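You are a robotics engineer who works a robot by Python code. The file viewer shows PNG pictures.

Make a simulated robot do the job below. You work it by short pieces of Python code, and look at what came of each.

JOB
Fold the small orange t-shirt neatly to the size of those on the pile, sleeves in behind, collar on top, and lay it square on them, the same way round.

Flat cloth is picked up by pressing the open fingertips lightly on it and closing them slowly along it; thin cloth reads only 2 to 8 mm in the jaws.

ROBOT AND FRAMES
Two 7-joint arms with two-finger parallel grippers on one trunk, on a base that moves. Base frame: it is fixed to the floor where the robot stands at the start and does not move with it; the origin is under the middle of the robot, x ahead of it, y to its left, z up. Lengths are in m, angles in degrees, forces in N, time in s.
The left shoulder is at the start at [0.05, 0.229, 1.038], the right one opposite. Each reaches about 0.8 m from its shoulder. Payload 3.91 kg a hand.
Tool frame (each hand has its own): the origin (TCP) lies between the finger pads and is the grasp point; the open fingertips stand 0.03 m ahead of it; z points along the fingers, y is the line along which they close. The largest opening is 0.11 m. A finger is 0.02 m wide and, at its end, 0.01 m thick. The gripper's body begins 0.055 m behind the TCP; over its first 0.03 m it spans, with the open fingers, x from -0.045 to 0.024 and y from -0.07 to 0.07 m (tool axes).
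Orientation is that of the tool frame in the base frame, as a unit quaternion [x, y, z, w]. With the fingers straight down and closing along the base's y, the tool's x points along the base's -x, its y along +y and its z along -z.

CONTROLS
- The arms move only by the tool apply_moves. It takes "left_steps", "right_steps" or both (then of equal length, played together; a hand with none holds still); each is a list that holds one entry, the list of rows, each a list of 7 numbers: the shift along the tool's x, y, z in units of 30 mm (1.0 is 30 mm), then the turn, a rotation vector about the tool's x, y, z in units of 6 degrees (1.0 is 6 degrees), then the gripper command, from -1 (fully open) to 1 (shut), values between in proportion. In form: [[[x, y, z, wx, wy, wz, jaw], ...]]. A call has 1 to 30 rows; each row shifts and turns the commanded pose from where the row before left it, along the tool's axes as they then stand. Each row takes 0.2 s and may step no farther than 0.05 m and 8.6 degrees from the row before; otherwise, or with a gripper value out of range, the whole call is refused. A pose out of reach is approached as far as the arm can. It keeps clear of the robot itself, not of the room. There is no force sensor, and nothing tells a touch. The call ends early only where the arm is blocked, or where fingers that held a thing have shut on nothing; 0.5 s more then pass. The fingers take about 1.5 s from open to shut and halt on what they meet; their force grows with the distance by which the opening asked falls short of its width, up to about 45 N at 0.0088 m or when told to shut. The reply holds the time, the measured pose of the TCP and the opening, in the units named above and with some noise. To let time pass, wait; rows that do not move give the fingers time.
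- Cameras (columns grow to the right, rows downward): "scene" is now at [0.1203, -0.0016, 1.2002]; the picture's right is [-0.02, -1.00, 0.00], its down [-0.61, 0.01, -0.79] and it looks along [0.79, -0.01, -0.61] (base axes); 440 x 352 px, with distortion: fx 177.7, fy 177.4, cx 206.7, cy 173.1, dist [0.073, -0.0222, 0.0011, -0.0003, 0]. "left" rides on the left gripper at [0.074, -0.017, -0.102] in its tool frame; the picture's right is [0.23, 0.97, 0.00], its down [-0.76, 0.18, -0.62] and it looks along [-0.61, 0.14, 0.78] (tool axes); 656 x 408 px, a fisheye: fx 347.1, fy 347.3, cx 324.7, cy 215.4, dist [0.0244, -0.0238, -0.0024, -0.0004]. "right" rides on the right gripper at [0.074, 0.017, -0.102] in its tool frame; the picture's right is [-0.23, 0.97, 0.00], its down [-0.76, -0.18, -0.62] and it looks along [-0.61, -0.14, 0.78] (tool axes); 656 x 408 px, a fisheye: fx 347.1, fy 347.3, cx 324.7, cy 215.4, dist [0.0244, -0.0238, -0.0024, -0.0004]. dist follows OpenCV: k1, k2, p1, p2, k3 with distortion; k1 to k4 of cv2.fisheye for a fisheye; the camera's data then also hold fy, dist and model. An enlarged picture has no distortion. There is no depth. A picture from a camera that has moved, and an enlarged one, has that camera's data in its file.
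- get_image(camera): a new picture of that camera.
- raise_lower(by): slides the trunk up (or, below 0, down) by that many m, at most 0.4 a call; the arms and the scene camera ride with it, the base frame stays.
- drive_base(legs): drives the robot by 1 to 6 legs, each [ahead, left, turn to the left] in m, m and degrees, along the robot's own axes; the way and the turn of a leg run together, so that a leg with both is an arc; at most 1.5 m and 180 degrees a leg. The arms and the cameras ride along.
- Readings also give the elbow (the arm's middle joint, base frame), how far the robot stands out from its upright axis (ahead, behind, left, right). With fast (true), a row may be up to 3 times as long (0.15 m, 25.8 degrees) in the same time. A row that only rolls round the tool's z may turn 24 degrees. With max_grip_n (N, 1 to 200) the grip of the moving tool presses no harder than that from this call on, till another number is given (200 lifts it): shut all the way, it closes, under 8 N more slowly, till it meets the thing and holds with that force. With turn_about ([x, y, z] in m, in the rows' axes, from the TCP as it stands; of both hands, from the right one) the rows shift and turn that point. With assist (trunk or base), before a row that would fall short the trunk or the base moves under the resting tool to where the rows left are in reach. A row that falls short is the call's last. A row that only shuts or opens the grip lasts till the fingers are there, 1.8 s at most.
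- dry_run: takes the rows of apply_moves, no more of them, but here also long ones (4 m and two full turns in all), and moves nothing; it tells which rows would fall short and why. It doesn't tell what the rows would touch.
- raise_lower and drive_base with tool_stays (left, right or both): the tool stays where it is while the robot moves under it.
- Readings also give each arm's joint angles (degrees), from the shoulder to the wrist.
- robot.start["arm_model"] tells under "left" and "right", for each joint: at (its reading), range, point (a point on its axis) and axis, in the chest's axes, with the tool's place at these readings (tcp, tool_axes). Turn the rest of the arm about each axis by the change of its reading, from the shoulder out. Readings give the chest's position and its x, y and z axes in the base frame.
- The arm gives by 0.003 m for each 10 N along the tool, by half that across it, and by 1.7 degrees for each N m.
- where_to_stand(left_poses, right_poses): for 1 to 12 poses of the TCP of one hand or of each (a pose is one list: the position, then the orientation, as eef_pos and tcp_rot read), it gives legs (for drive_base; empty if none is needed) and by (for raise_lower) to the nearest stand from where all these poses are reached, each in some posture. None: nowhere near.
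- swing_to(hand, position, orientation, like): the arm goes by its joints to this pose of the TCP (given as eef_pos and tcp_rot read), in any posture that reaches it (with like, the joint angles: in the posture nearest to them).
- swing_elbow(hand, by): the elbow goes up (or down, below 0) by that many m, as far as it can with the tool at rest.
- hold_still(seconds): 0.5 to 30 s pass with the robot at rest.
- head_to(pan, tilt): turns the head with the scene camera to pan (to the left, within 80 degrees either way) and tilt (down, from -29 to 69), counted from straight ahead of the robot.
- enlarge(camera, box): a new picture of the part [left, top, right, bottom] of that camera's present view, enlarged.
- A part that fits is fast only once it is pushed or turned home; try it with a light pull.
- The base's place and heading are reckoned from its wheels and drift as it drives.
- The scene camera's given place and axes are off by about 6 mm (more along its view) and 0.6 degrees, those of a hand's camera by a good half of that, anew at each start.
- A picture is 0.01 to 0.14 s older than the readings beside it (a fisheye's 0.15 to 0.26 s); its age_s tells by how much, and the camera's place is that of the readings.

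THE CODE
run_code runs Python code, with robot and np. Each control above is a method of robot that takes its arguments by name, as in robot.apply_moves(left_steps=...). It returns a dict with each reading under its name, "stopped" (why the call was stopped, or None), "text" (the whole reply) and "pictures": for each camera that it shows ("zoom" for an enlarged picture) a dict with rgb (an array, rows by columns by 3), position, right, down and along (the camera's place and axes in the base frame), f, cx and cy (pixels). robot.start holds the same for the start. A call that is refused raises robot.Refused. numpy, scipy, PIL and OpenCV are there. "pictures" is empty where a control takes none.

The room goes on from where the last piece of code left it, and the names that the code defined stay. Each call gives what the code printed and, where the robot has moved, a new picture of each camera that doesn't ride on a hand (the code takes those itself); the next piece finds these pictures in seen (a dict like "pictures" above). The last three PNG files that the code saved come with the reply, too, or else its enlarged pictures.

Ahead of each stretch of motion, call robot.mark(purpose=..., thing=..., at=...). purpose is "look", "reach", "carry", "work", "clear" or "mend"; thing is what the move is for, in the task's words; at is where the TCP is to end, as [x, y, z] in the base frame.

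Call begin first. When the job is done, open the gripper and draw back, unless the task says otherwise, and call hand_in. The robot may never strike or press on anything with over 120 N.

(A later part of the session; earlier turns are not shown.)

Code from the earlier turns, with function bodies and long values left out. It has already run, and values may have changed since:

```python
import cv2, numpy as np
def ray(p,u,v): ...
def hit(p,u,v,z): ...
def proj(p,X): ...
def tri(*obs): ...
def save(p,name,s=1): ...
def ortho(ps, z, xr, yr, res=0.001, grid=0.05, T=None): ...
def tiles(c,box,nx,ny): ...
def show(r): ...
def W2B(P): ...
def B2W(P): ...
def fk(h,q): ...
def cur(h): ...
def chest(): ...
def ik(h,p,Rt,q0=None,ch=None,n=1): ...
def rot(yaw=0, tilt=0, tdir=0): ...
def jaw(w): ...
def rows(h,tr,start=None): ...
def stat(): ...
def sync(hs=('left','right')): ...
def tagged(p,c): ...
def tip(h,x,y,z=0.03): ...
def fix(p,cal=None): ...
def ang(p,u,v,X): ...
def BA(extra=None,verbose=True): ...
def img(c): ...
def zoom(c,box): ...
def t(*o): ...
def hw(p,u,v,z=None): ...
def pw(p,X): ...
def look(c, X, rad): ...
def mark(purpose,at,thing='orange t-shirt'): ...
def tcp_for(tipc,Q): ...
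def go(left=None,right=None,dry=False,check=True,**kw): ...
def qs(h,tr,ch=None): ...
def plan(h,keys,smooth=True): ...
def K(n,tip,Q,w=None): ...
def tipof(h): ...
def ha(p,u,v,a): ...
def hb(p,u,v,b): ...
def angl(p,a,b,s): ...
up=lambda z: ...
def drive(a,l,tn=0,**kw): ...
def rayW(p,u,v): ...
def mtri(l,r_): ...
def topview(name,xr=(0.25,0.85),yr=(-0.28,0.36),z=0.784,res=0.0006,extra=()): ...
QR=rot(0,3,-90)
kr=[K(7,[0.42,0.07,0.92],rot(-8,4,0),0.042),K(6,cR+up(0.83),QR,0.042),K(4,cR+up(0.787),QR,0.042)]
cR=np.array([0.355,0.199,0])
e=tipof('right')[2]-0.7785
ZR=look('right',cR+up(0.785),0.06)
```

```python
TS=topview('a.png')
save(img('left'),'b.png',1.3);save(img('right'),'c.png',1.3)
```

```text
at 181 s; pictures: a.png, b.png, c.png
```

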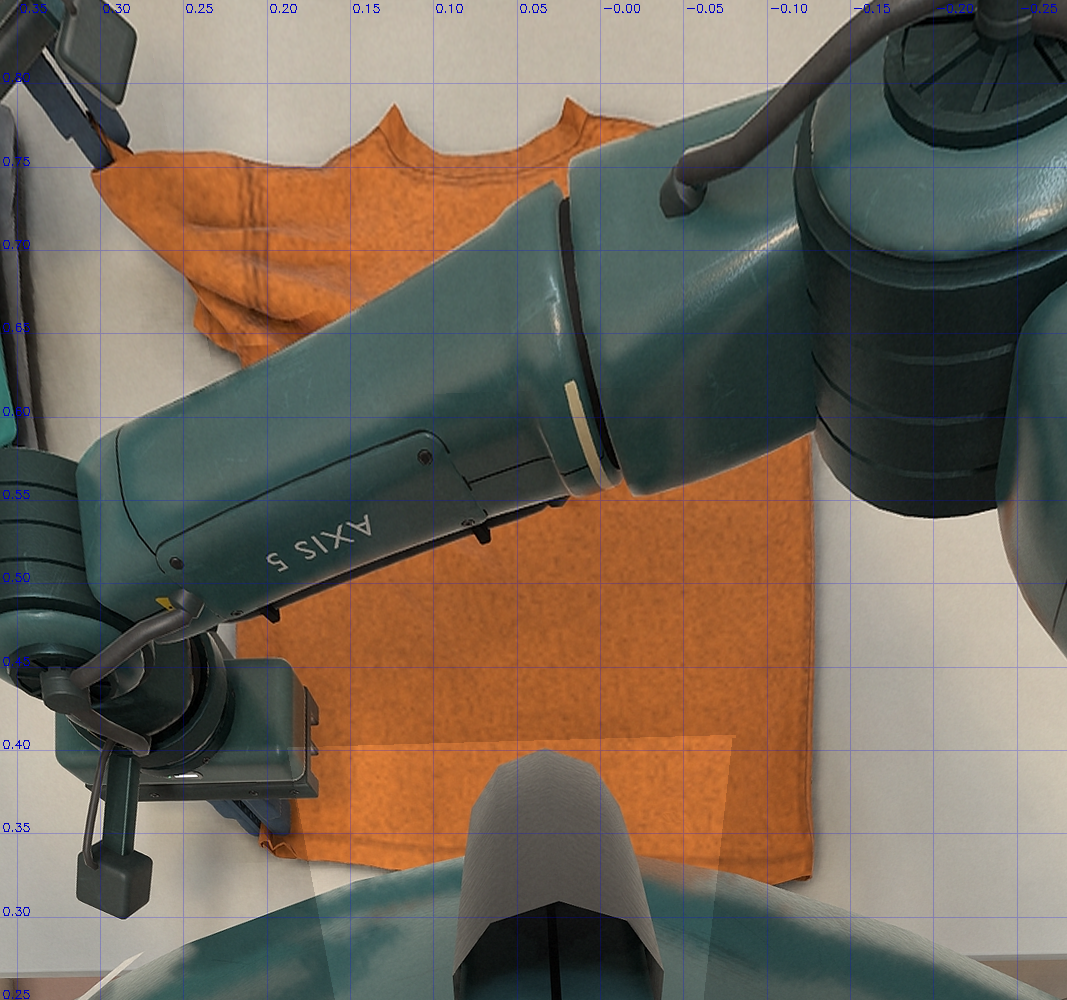

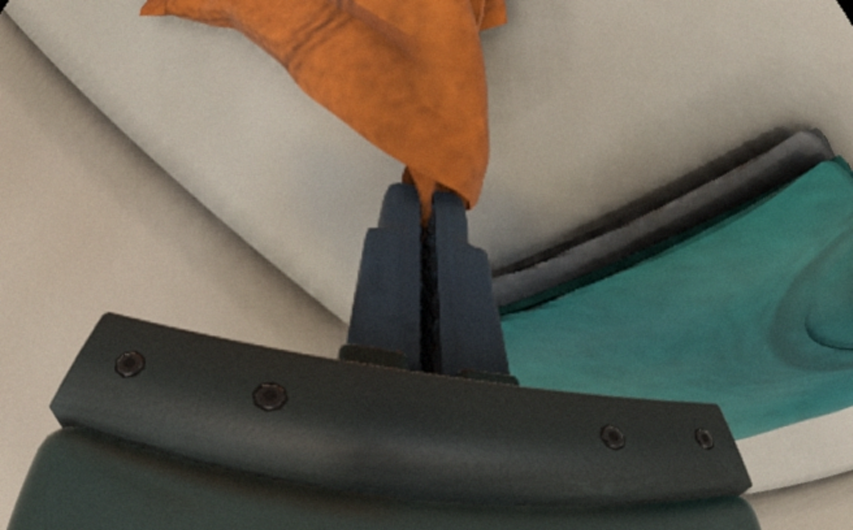

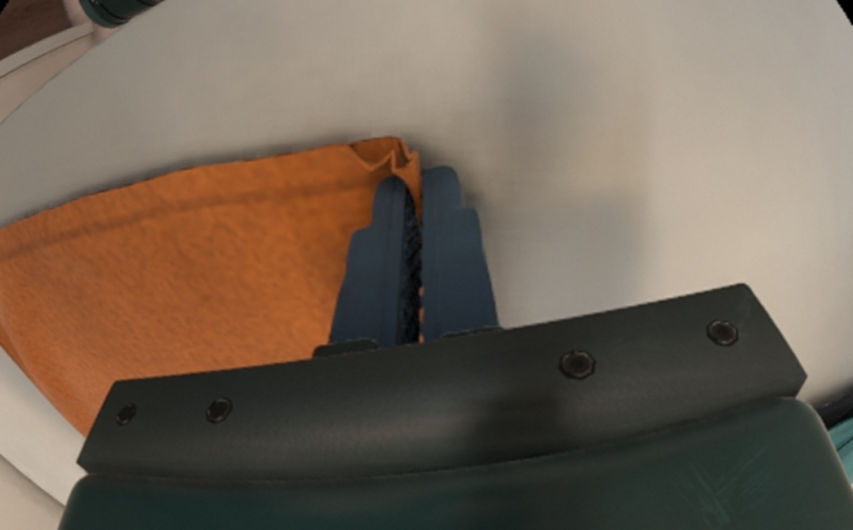

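```python
kl=[K(3,[0.68,0.262,0.845],rot(32,20,-10),0),K(4,[0.68,0.21,0.882],rot(18,20,-10),0),K(4,[0.68,0.14,0.882],rot(3,20,-12),0),K(4,[0.68,0.08,0.85],rot(-12,20,-14),0),K(4,[0.68,0.045,0.806],rot(-20,20,-15),0)]
kr=[K(3,[0.333,0.2,0.788],rot(0,3,-90),0),K(4,[0.33,0.18,0.812],rot(0,3,-90),0),K(4,[0.33,0.145,0.823],rot(0,0,0),0),K(4,[0.33,0.115,0.815],rot(0,6,90),0),K(4,[0.33,0.098,0.796],rot(0,12,90),0)]
mark('work',[0.67,0.047,0.835])
r=go(left=kl,right=kr)
save(img('left'),'b.png',1.3);save(img('right'),'c.png',1.3)
Za=look('scene',[0.55,0.06,0.79],0.3);save(Za,'a.png',2.3)
```

```text
left [0.6702 0.0472 0.8339] err [ 0.0001 -0.0005 -0.0003] 0.4 w 0.0026 q [80.8, -2.2, -113.7, 41.7, -90.5, 50.3, -150.7]
right [0.3303 0.0915 0.8246] err [ 0.0003 -0.0002 -0.0007] 0.2 w 0.0032 q [80.7, 9.1, -114.4, 110.1, -112.6, 58.4, -70.9]
t 184.8 chest [0.0376 0.0355 1.1794] stopped None out [0.66, 0.3, 0.3, 0.33]
at 185 s; pictures: scene, b.png, c.png, a.png
```

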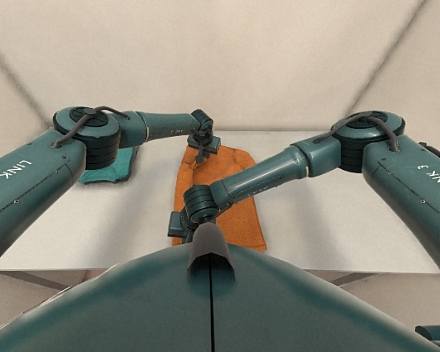

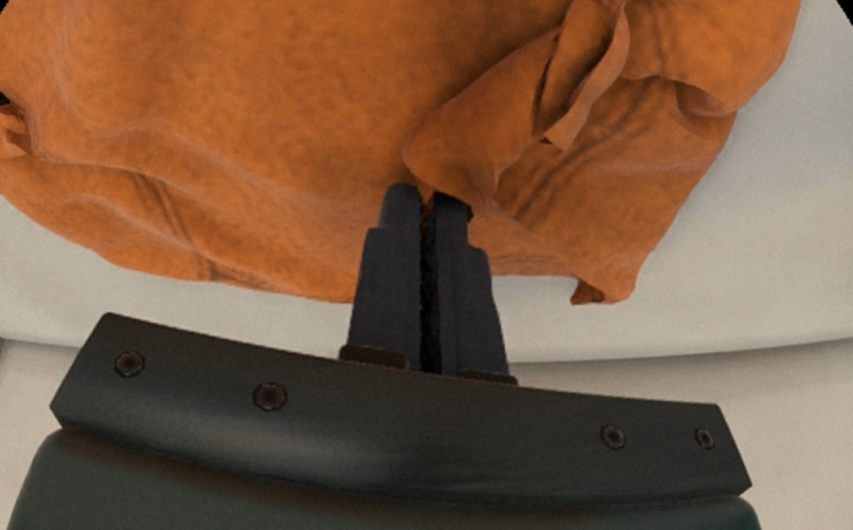

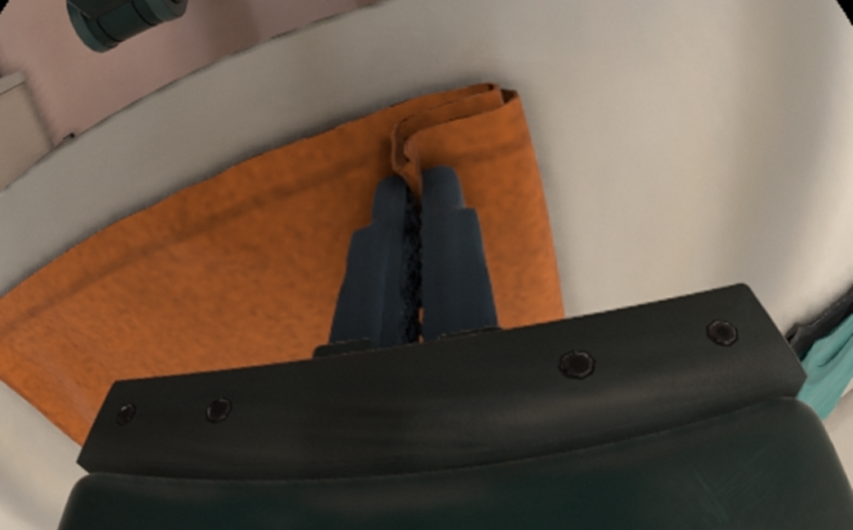

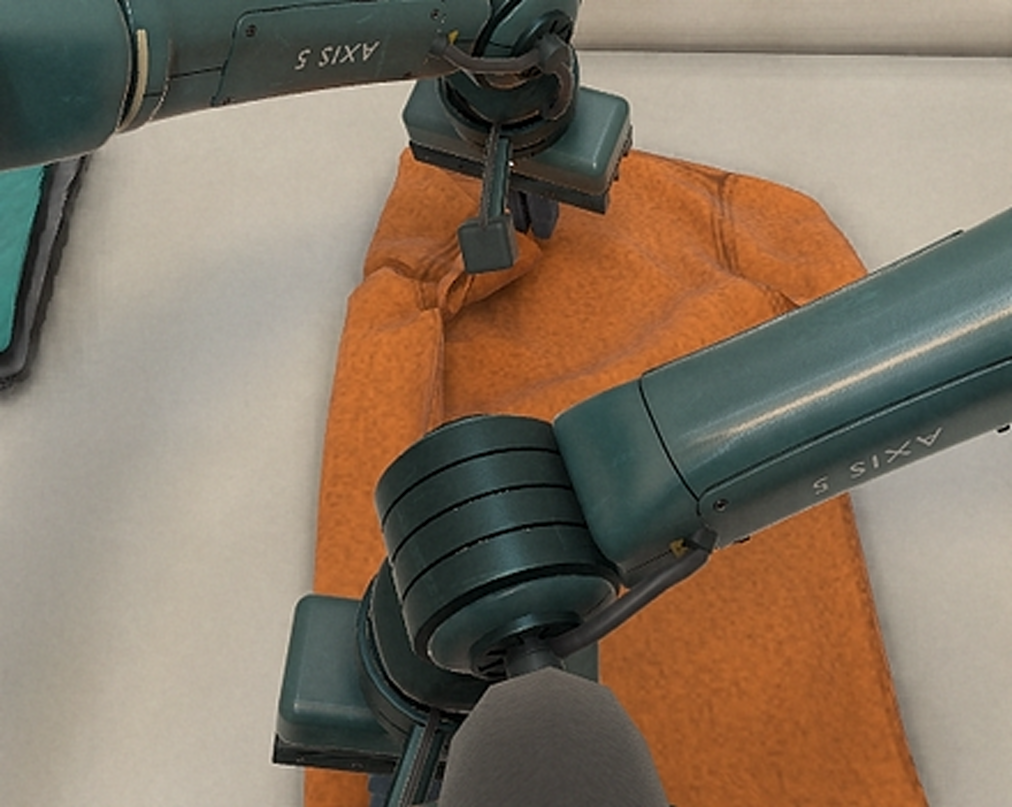

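```python
TS=topview('a.png',z=0.787)
Lk=img('left');Rk=img('right')
Zl=[zoom('left',b) for b in([300,0,656,260],[0,0,330,260])];Zr=[zoom('right',b) for b in([230,30,480,260],[0,60,260,360])]
o1=ortho([fix(q) for q in [Lk]+Zl],0.787,(0.55,0.85),(-0.2,0.25),res=0.0006,grid=0.05,T=W2B)
o2=ortho([fix(q) for q in [Rk]+Zr],0.785,(0.25,0.5),(-0.2,0.25),res=0.0006,grid=0.05,T=W2B)
save(np.vstack([o1,o2]),'b.png',1.2)
```

```text
at 185 s; pictures: a.png, b.png
```

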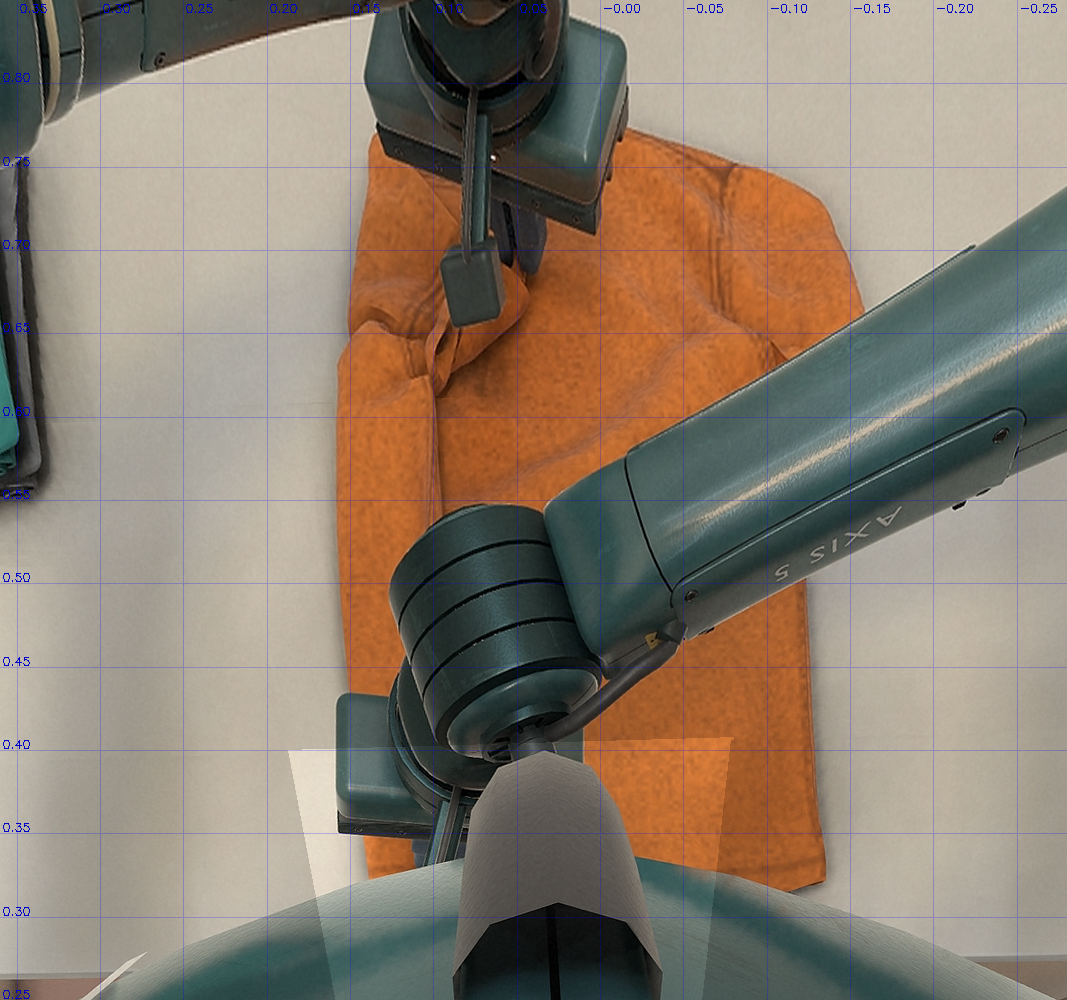

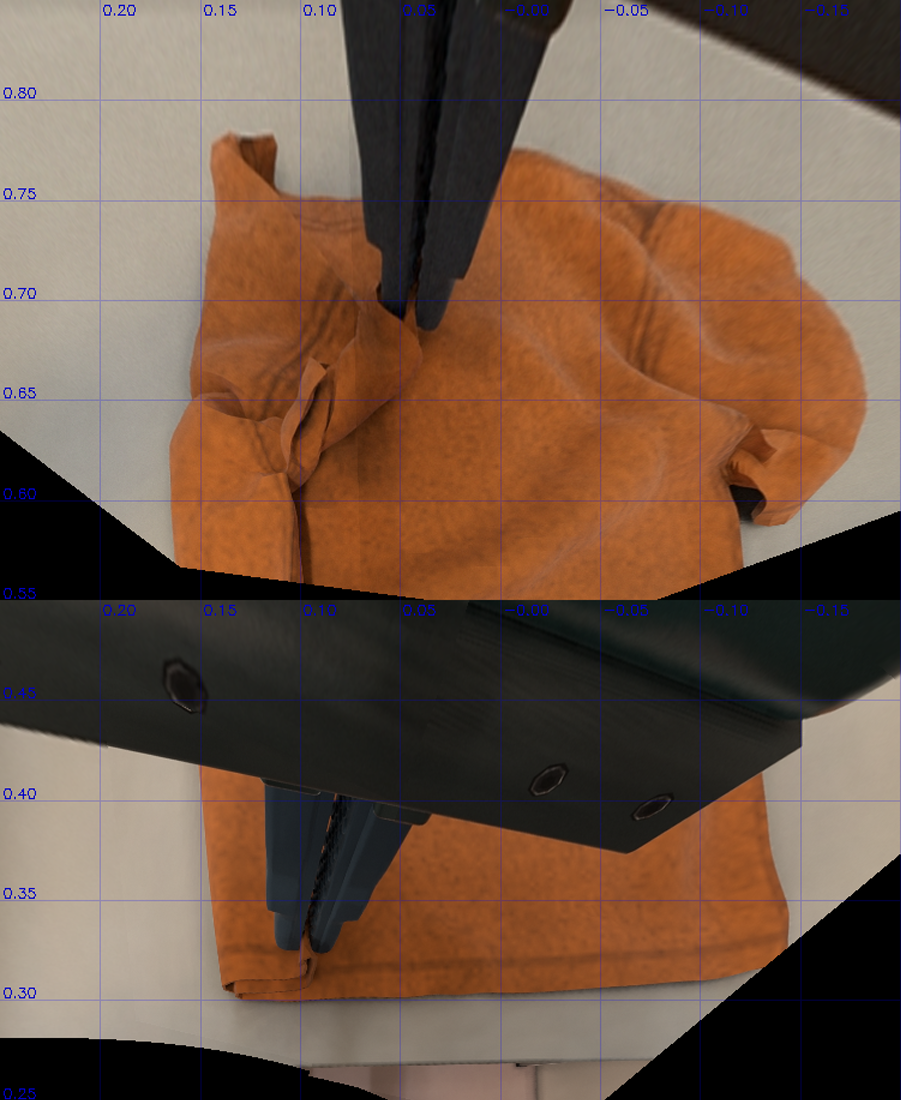

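```python
r=go(left=[K(4,[0.712,0.052,0.812],rot(-20,22,-15),0)],right=[K(4,[0.327,0.096,0.791],rot(0,12,90),0)])
Lk=img('left');Zl=[zoom('left',b) for b in([300,0,656,260],[0,0,330,260])]
save(Zl[0],'a.png',1.5)
o1=ortho([fix(q) for q in [Lk]+Zl],0.789,(0.55,0.85),(-0.2,0.25),res=0.0005,grid=0.05,T=W2B);save(o1,'b.png')
Za=look('scene',[0.66,0.1,0.79],0.13);save(Za,'c.png',2)
```

```text
left [0.7013 0.0548 0.8393] err [ 0.0002 -0.0001 -0.0005] 0.2 w 0.0026 q [77.8, -7.4, -110.0, 25.7, -86.9, 50.5, -163.2]
right [0.3275 0.0906 0.8195] err [ 0.0005  0.0008 -0.0008] 0.3 w 0.0032 q [80.1, 9.0, -114.9, 110.1, -113.6, 58.2, -70.3]
t 186.2 chest [0.0376 0.0353 1.1794] stopped None out [0.69, 0.3, 0.3, 0.33]
at 189 s; pictures: scene, a.png, b.png, c.png
```

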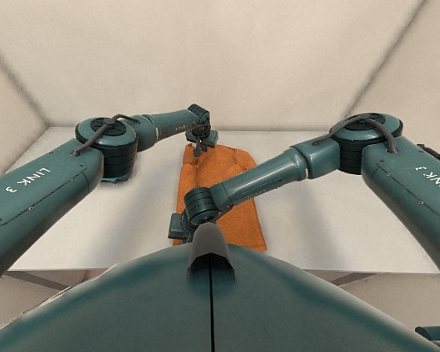

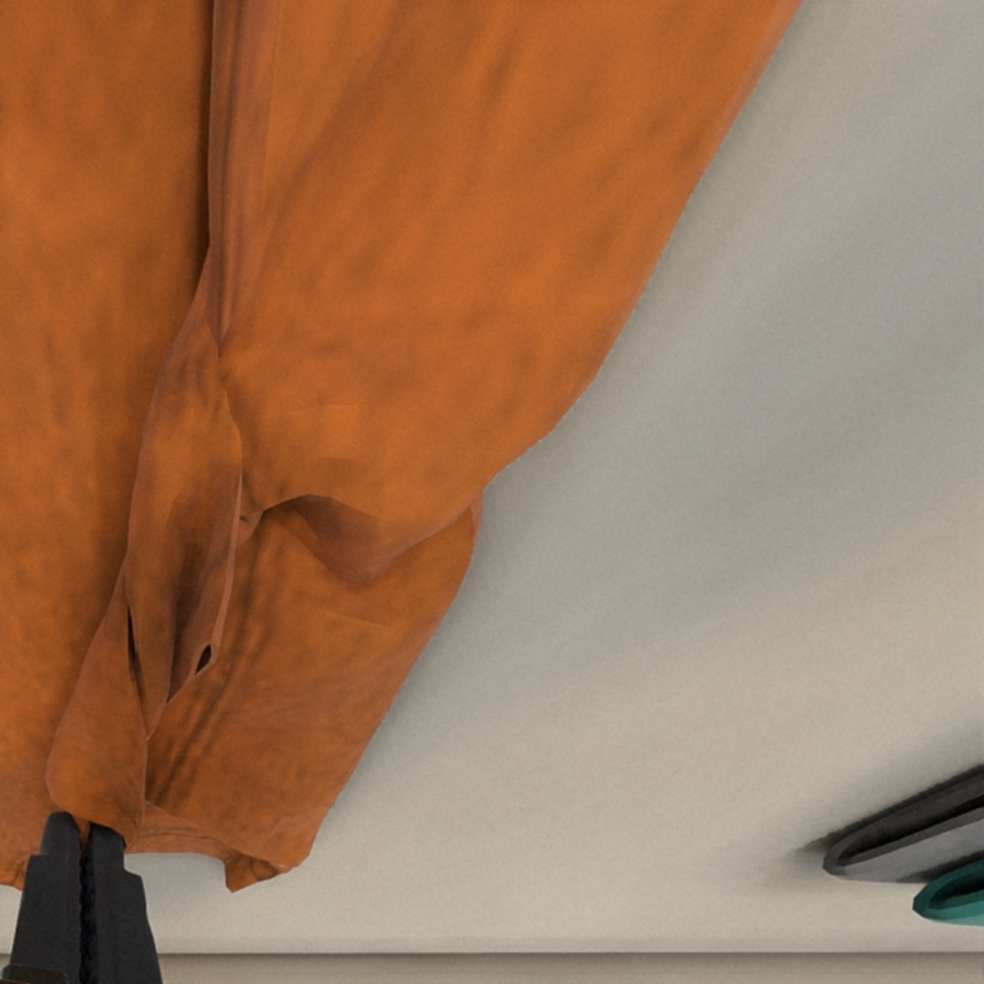

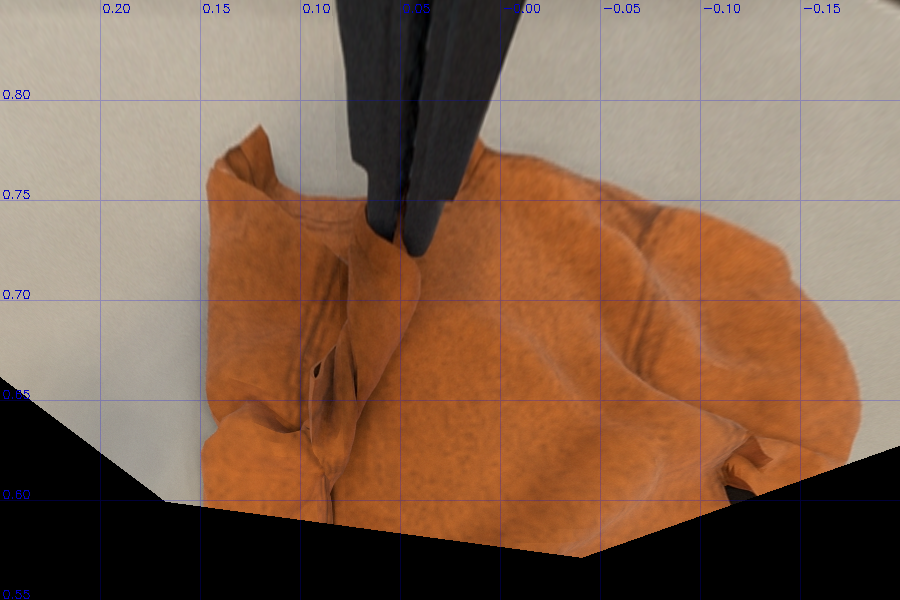

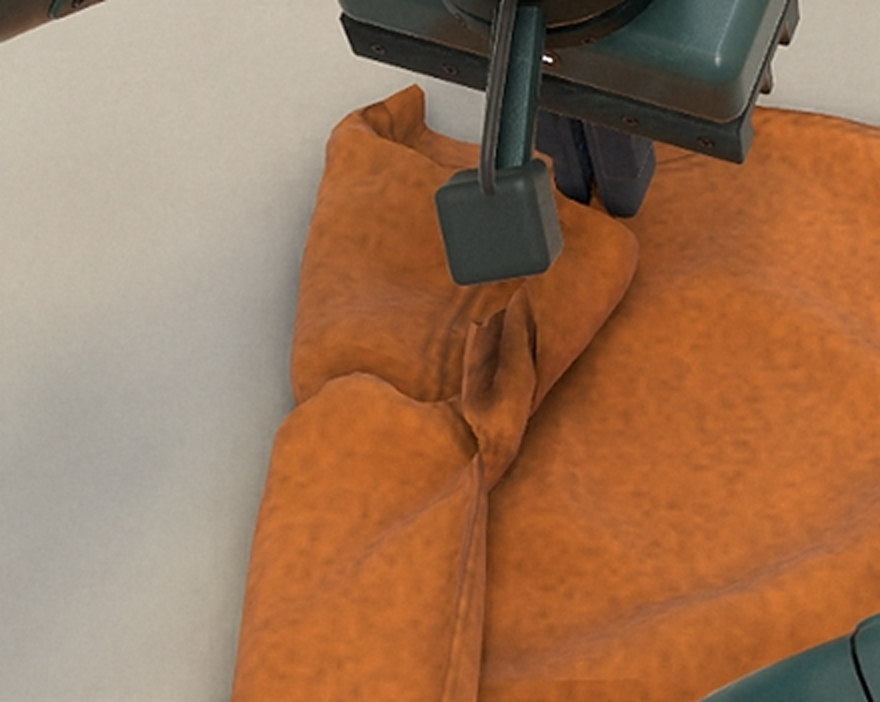

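```python
QLa=rot(-20,22,-15)
kl=[K(2,[0.708,0.05,0.803],QLa,0.0),K(2,[0.706,0.048,0.802],QLa,0.025),K(3,[0.695,0.025,0.803],QLa,0.03),K(4,[0.66,0.03,0.87],rot(-15,18,-15),0.04),K(9,[0.50,0.2,0.95],rot(-5,8,-15),0.042)]
kr=[K(2,[0.327,0.096,0.789],rot(0,12,90),0.0),K(2,[0.327,0.096,0.789],rot(0,12,90),0.022),K(3,[0.327,0.068,0.79],rot(0,12,90),0.022),K(4,[0.335,0.03,0.86],rot(0,8,90),0.035),K(9,[0.50,-0.2,0.94],rot(0,5,20),0.045)]
mark('clear',[0.5,0.2,0.98])
r=go(left=kl,right=kr)
TS=topview('a.png',z=0.786)
save(img('left'),'b.png',1.3);save(img('right'),'c.png',1.3)
```

```text
left [0.4965 0.2014 0.9795] err [ 0.0005  0.0003 -0.0002] 0.1 w 0.0403 q [110.5, 39.5, -118.0, 108.1, -85.3, 66.3, -120.7]
right [ 0.4988 -0.2006  0.9695] err [ 0.0013  0.0003 -0.0004] 0.2 w 0.0438 q [104.9, 53.2, -112.8, 107.5, -87.4, 73.0, -126.7]
t 193.6 chest [0.0376 0.0355 1.1792] stopped None out [0.5, 0.3, 0.48, 0.54]
at 194 s; pictures: scene, a.png, b.png, c.png
```

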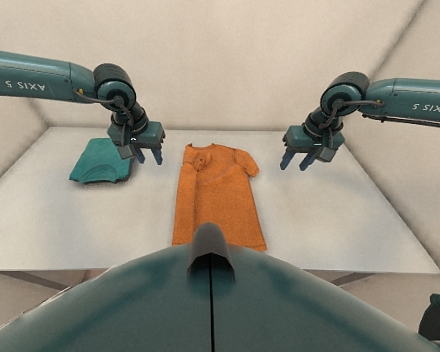

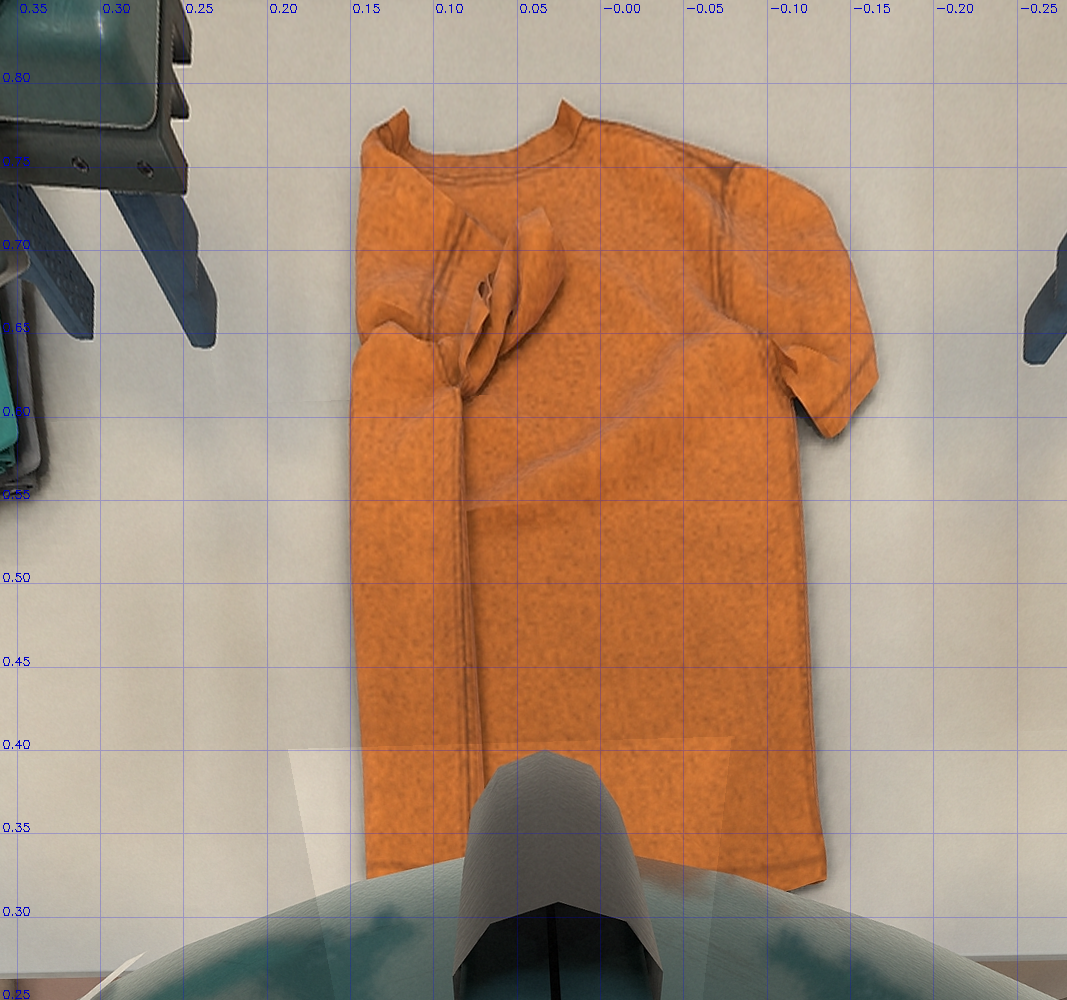

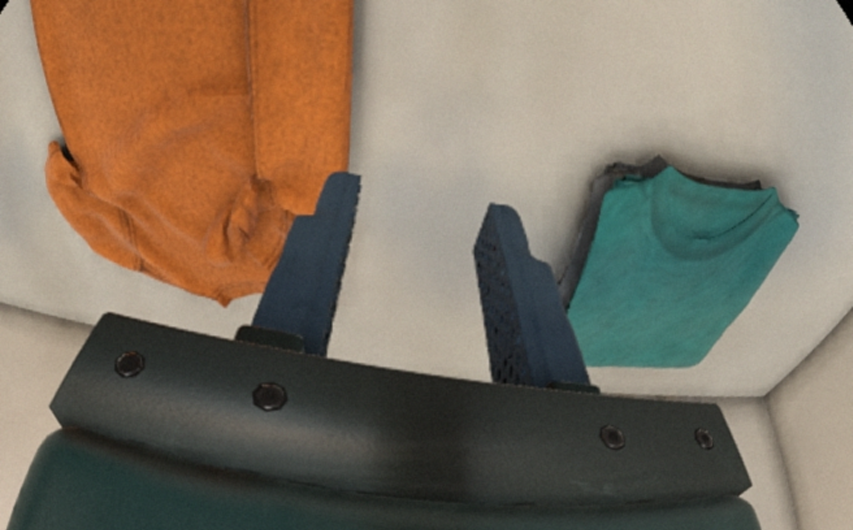

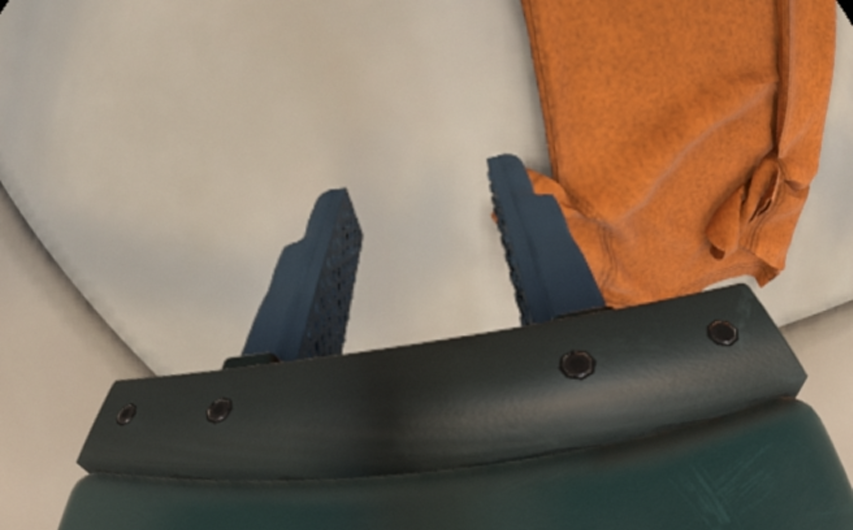

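```python
Zx=look('scene',[0.68,0.07,0.79],0.085);save(Zx,'a.png',2.4)
ZL=look('left',[0.68,0.07,0.79],0.085);ZR=look('right',[0.68,0.07,0.79],0.085)
save(np.hstack([ZL['rgb'],ZR['rgb']]),'b.png',1.2)
Zy=look('scene',[0.67,-0.12,0.79],0.1);save(Zy,'c.png',2)
```

```text
at 194 s; pictures: a.png, b.png, c.png
```

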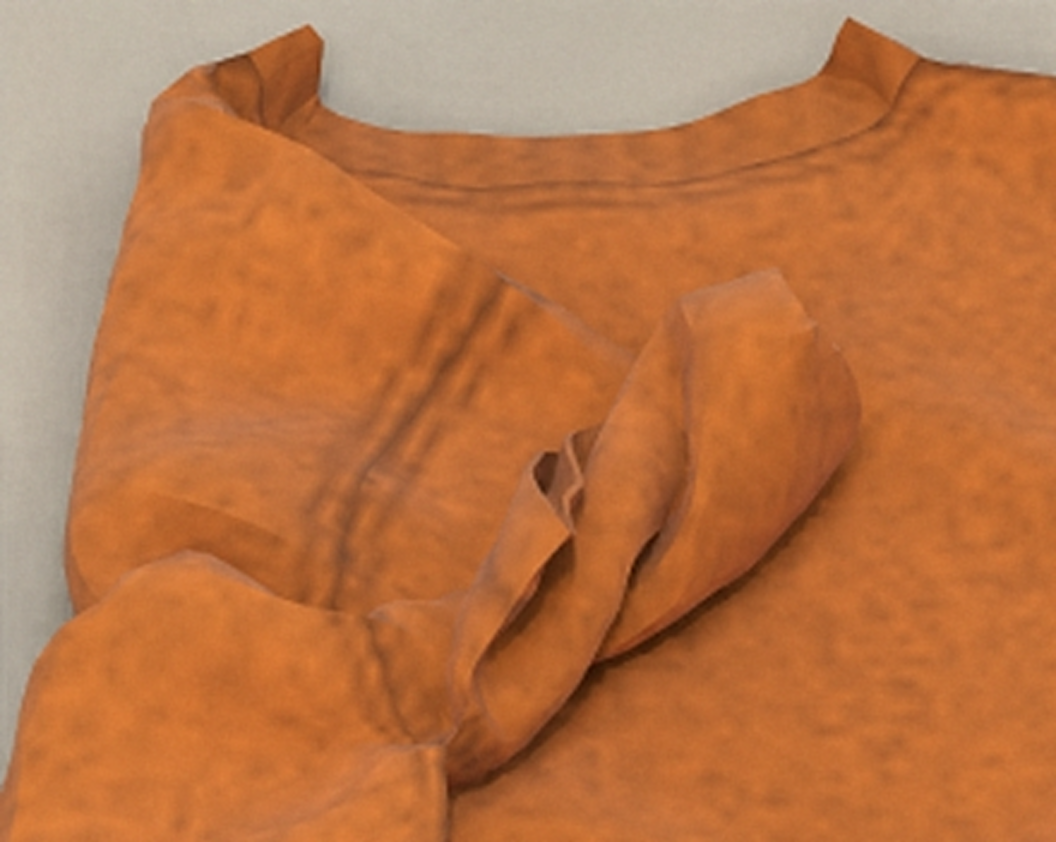

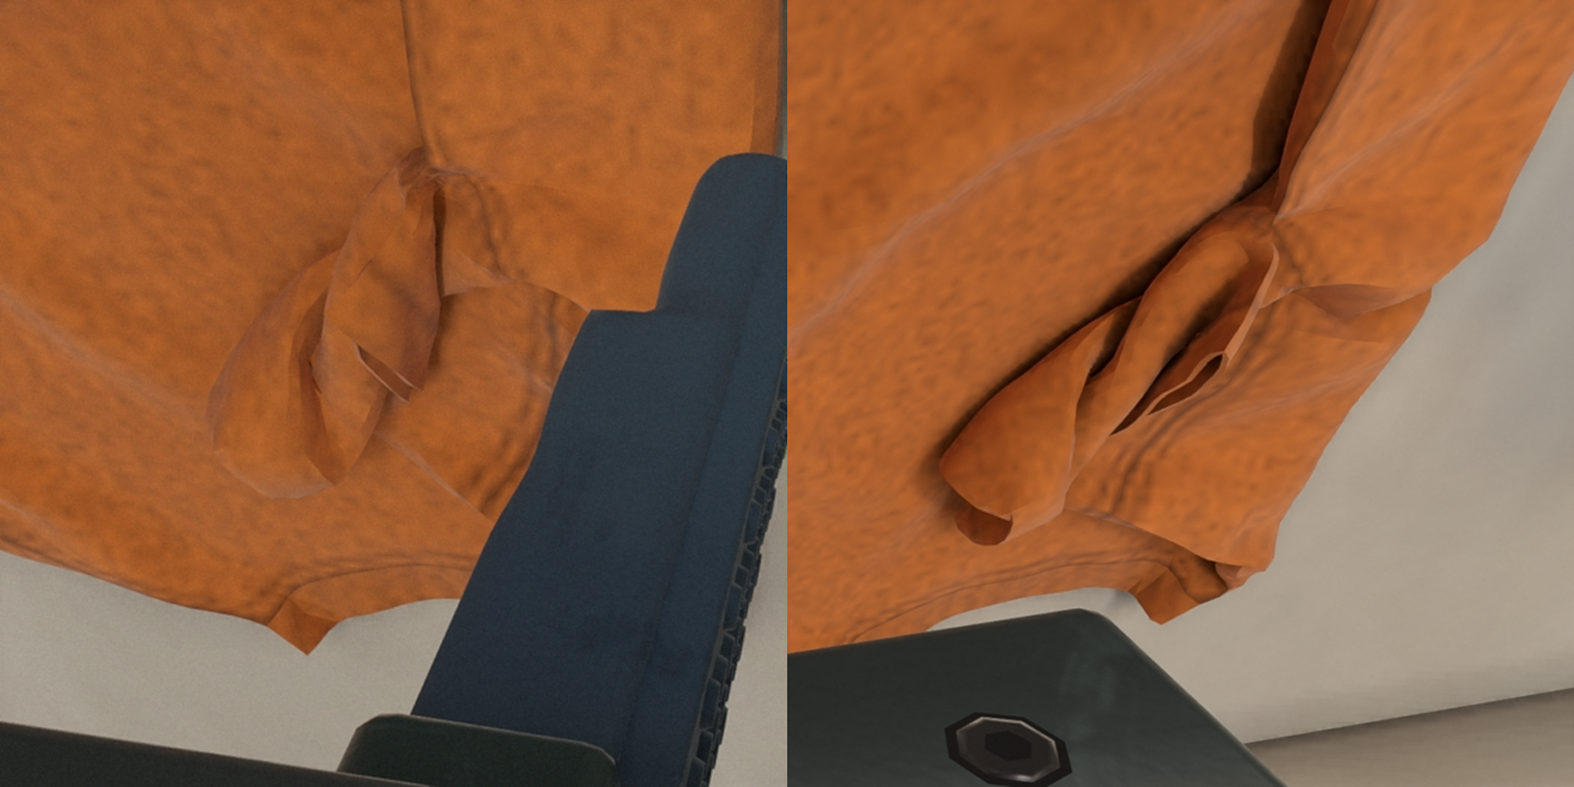

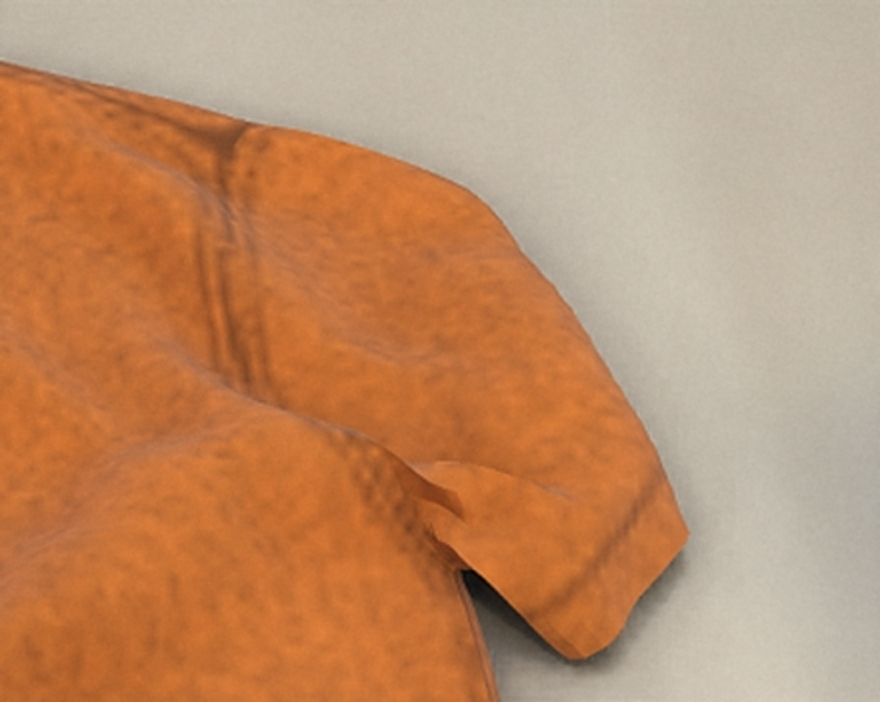

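```python
print('underarm corner');uc=t((Zx,548/2.4,452/2.4),(ZL,420/1.2,385/1.2),(ZR,(1220-787)/1.2,353/1.2))
t((Zx,570/2.4,535/2.4),(ZL,357/1.2,345/1.2))
print('armpit');t((Zx,445/2.4,742/2.4),(ZL,437/1.2,170/1.2),(ZR,(1280-787)/1.2,220/1.2))
print('roll end');t((Zx,815/2.4,322/2.4),(ZR,(1012-787)/1.2,514/1.2))
t((Zx,860/2.4,410/2.4),(ZR,(940-787)/1.2,468/1.2),(ZL,208/1.2,415/1.2))
print('collar tips');t((Zx,308/2.4,24/2.4),(ZR,(1160-787)/1.2,624/1.2));t((Zx,849/2.4,17/2.4),(ZL,307/1.2,655/1.2))
print('fold top');t((Zx,155/2.4,100/2.4),(ZR,(1266-787)/1.2,570/1.2))
print('shoulder pt');t((Zx,500/2.4,275/2.4),(ZR,(1095-787)/1.2,512/1.2))
print('pleat');t((Zx,190/2.4,550/2.4),(ZR,(1365-787)/1.2,315/1.2))
```

```text
underarm corner
[0.6443 0.0745 0.8157] [0.0075 0.0048 0.0073]
[0.64   0.0652 0.8115] [0.0014 0.0014]
armpit
[0.6038 0.0831 0.8018] [0.0007 0.0021 0.0017]
roll end
[0.6774 0.0288 0.82  ] [0.0004 0.0004]
[0.6777 0.0206 0.7994] [0.0008 0.0033 0.0025]
collar tips
[0.7671 0.1153 0.8014] [0.0004 0.0004]
[0.7751 0.0226 0.7966] [0.0016 0.0016]
fold top
[0.7447 0.1391 0.8033] [0.0005 0.0005]
shoulder pt
[0.7123 0.08   0.7942] [0.0006 0.0006]
pleat
[0.6444 0.1242 0.8001] [0.0005 0.0005]
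at 194 s; pictures: none, as the robot has not moved
```

```python
mark('work',[0.63,0.01,0.826],'left sleeve of the orange t-shirt')
drive(0.045,0.0)
QL=rot(60,4,-20)
kl=[K(9,[0.672,0.094,0.84],QL,0.026),K(3,[0.672,0.088,0.80],QL,0.026),K(7,[0.628,0.008,0.795],QL,0.026),K(3,[0.622,0.0,0.83],QL,0.026),K(5,[0.69,0.11,0.90],rot(60,8,-20),0.03)]
r=go(left=kl)
Zx=look('scene',[0.68,0.06,0.79],0.11);save(Zx,'a.png',2.4)
save(img('left'),'b.png',1.3)
ZR=look('right',[0.68,0.07,0.79],0.1);save(ZR,'c.png',1.3)
```

```text
left [0.5413 0.2018 0.9792] err [0. 0. 0.] 0.0 w 0.0403 q [110.5, 39.4, -117.9, 108.1, -85.3, 66.3, -120.6]
right [ 0.5435 -0.1997  0.9695] err [0. 0. 0.] 0.0 w 0.0438 q [105.0, 53.3, -112.8, 107.7, -87.5, 73.1, -126.5]
t 194.8 chest [0.083  0.0361 1.1793] stopped None out [0.5, 0.3, 0.48, 0.54]
left [0.6857 0.1114 0.9307] err [-0.0004 -0.      0.001 ] 0.1 w 0.0293 q [94.9, 9.8, -113.8, 57.4, -76.5, 66.2, -75.5]
right [ 0.5434 -0.1997  0.9697] err [-0.0001 -0.      0.0002] 0.0 w 0.0438 q [104.9, 53.3, -112.8, 107.7, -87.5, 73.0, -126.5]
t 200.6 chest [0.0828 0.0363 1.1797] stopped None out [0.66, 0.3, 0.34, 0.54]
at 201 s; pictures: scene, a.png, b.png, c.png
```

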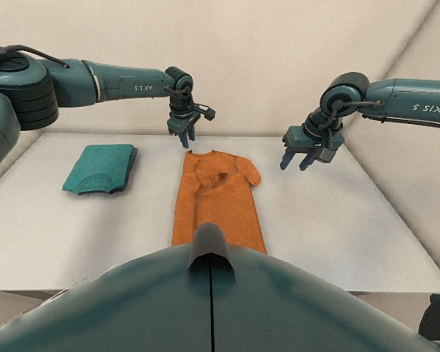

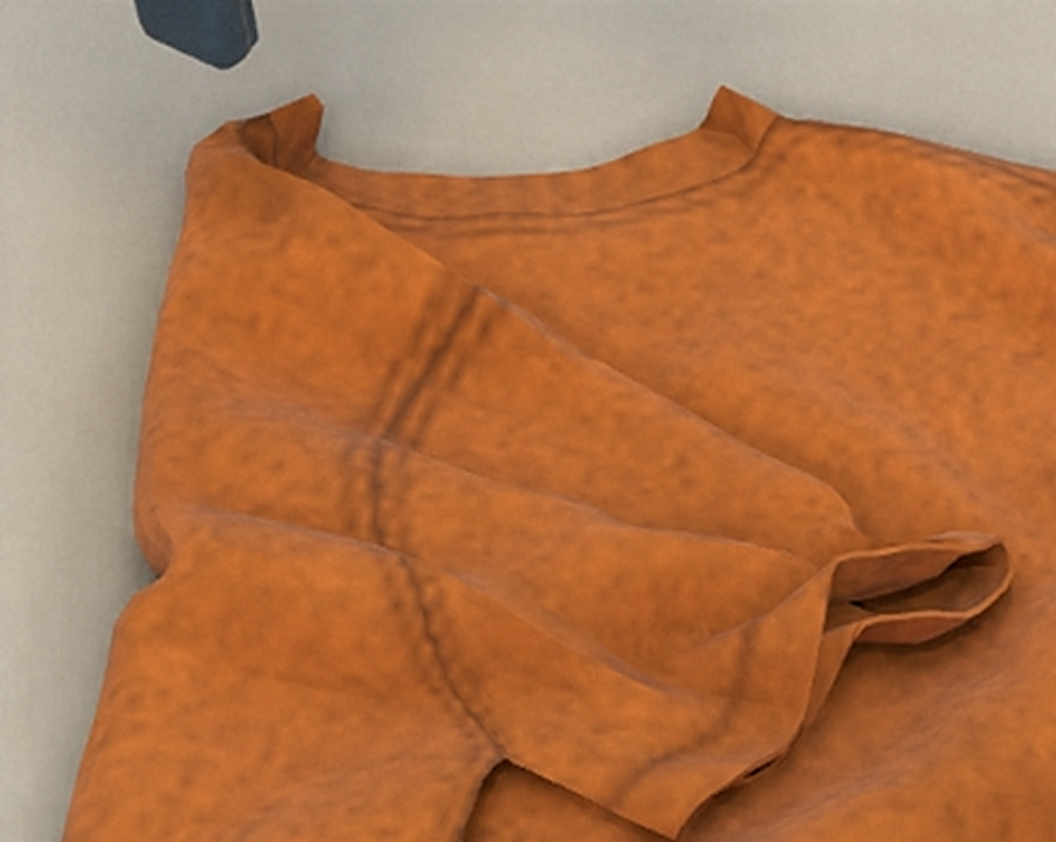

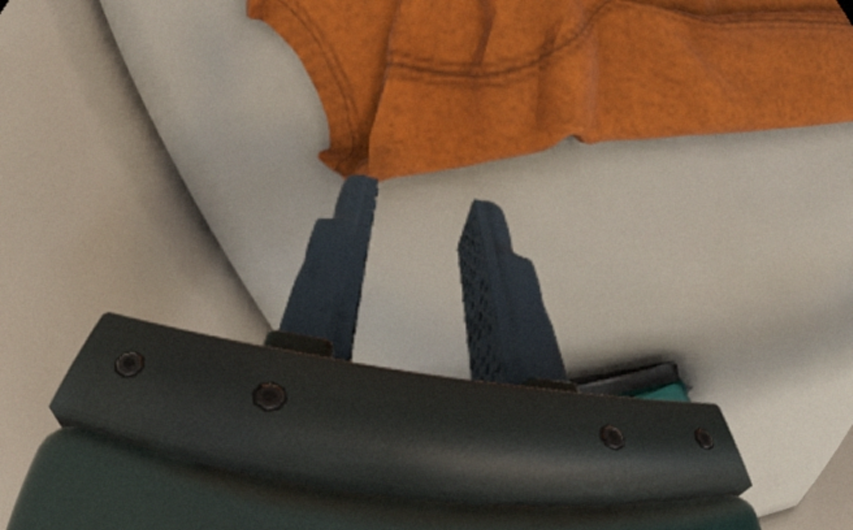

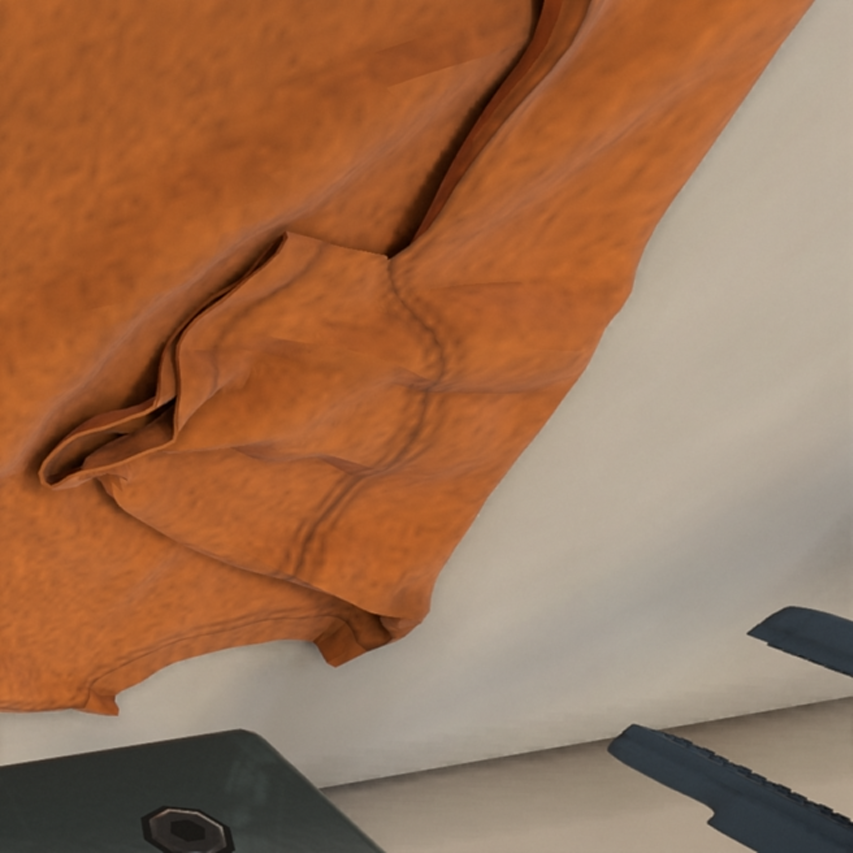

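```python
TS=topview('a.png',z=0.790,xr=(0.35,0.83),yr=(-0.22,0.22),res=0.0005)
ZLa=look('left',[0.71,0.09,0.79],0.07);save(ZLa,'b.png',1.4)
print('cuff top');t((Zx,1008/2.4,560/2.4),(ZR,42/1.3,477/1.3))
t((Zx,835/2.4,557/2.4),(ZR,175/1.3,440/1.3))
print('shoulder pt');t((Zx,478/2.4,288/2.4),(ZR,297/1.3,581/1.3))
print('armpit');t((Zx,502/2.4,758/2.4),(ZR,388/1.3,258/1.3))
print('underarm');t((Zx,678/2.4,837/2.4),(ZR,287/1.3,233/1.3))
print('tips');t((Zx,313/2.4,93/2.4),(ZR,335/1.3,666/1.3));t((Zx,723/2.4,86/2.4),(ZR,117/1.3,715/1.3))
```

```text
cuff top
[ 0.6365 -0.034   0.8004] [0.0007 0.0007]
[0.6255 0.001  0.8128] [0.0008 0.0008]
shoulder pt
[0.7058 0.0737 0.8041] [0.0004 0.0004]
armpit
[0.5888 0.0636 0.7945] [0.0009 0.0009]
underarm
[0.5739 0.0302 0.7924] [0.0002 0.0002]
tips
[0.765  0.113  0.8017] [0.001 0.001]
[0.7714 0.0225 0.8015] [0.0006 0.0006]
at 201 s; pictures: a.png, b.png
```

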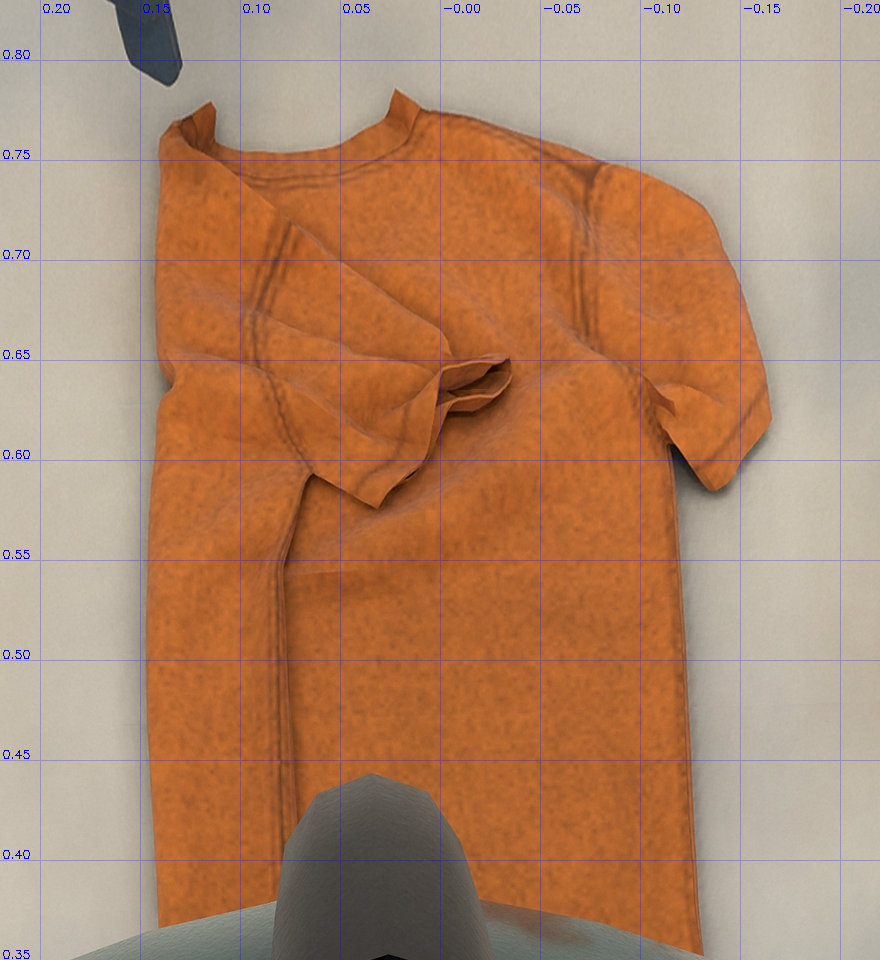

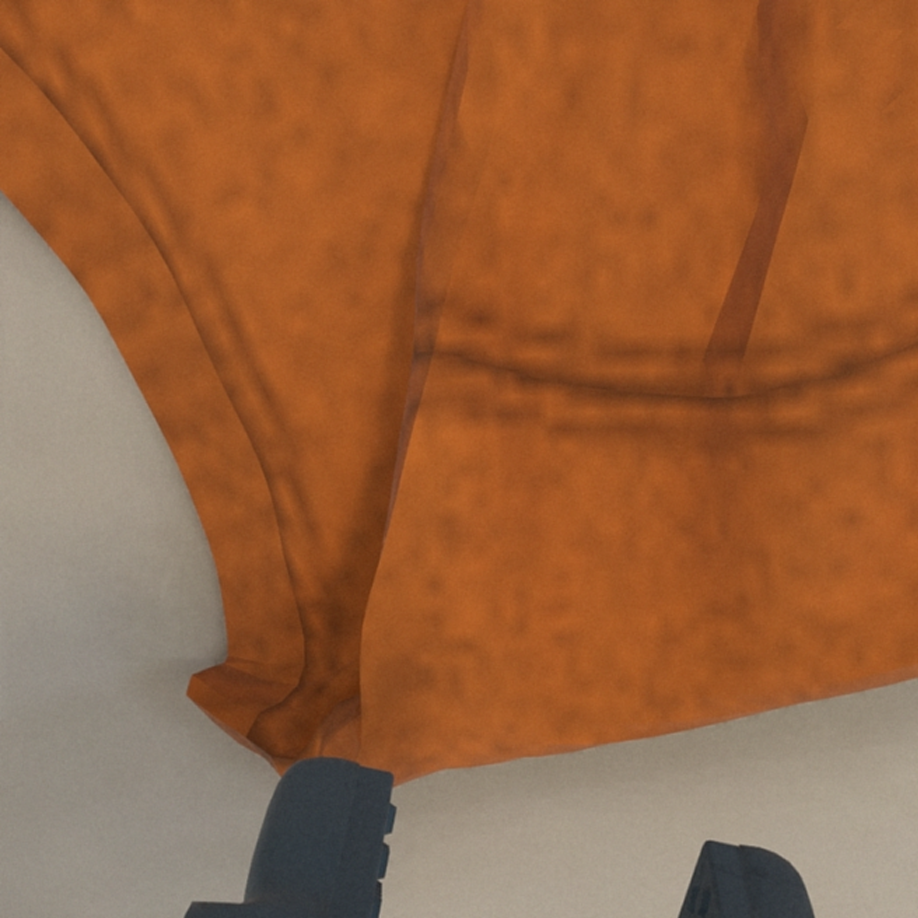

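```python
QL=rot(85,6,-20);cL=np.array([0.633,-0.017,0])
mark('mend',cL+up(0.824),'left sleeve of the orange t-shirt')
r=go(left=[K(6,cL+up(0.845),QL,0.045),K(3,cL+up(0.7935),QL,0.045)])
ZL=look('left',cL+up(0.795),0.06);save(ZL,'b.png',1.3)
ZR=look('right',cL+up(0.795),0.06);save(ZR,'c.png',1.3)
```

```text
left [ 0.6303 -0.0166  0.8234] err [ 0.0002 -0.0007  0.0001] 0.2 w 0.0458 q [82.7, -10.5, -119.4, 44.3, -78.1, 60.5, -40.7]
right [ 0.5434 -0.1998  0.9697] err [-0.0001 -0.0001  0.0002] 0.0 w 0.0438 q [104.9, 53.2, -112.8, 107.7, -87.6, 73.0, -126.5]
t 202.8 chest [0.0825 0.0362 1.1804] stopped None out [0.6, 0.3, 0.3, 0.54]
at 203 s; pictures: scene, b.png, c.png
```

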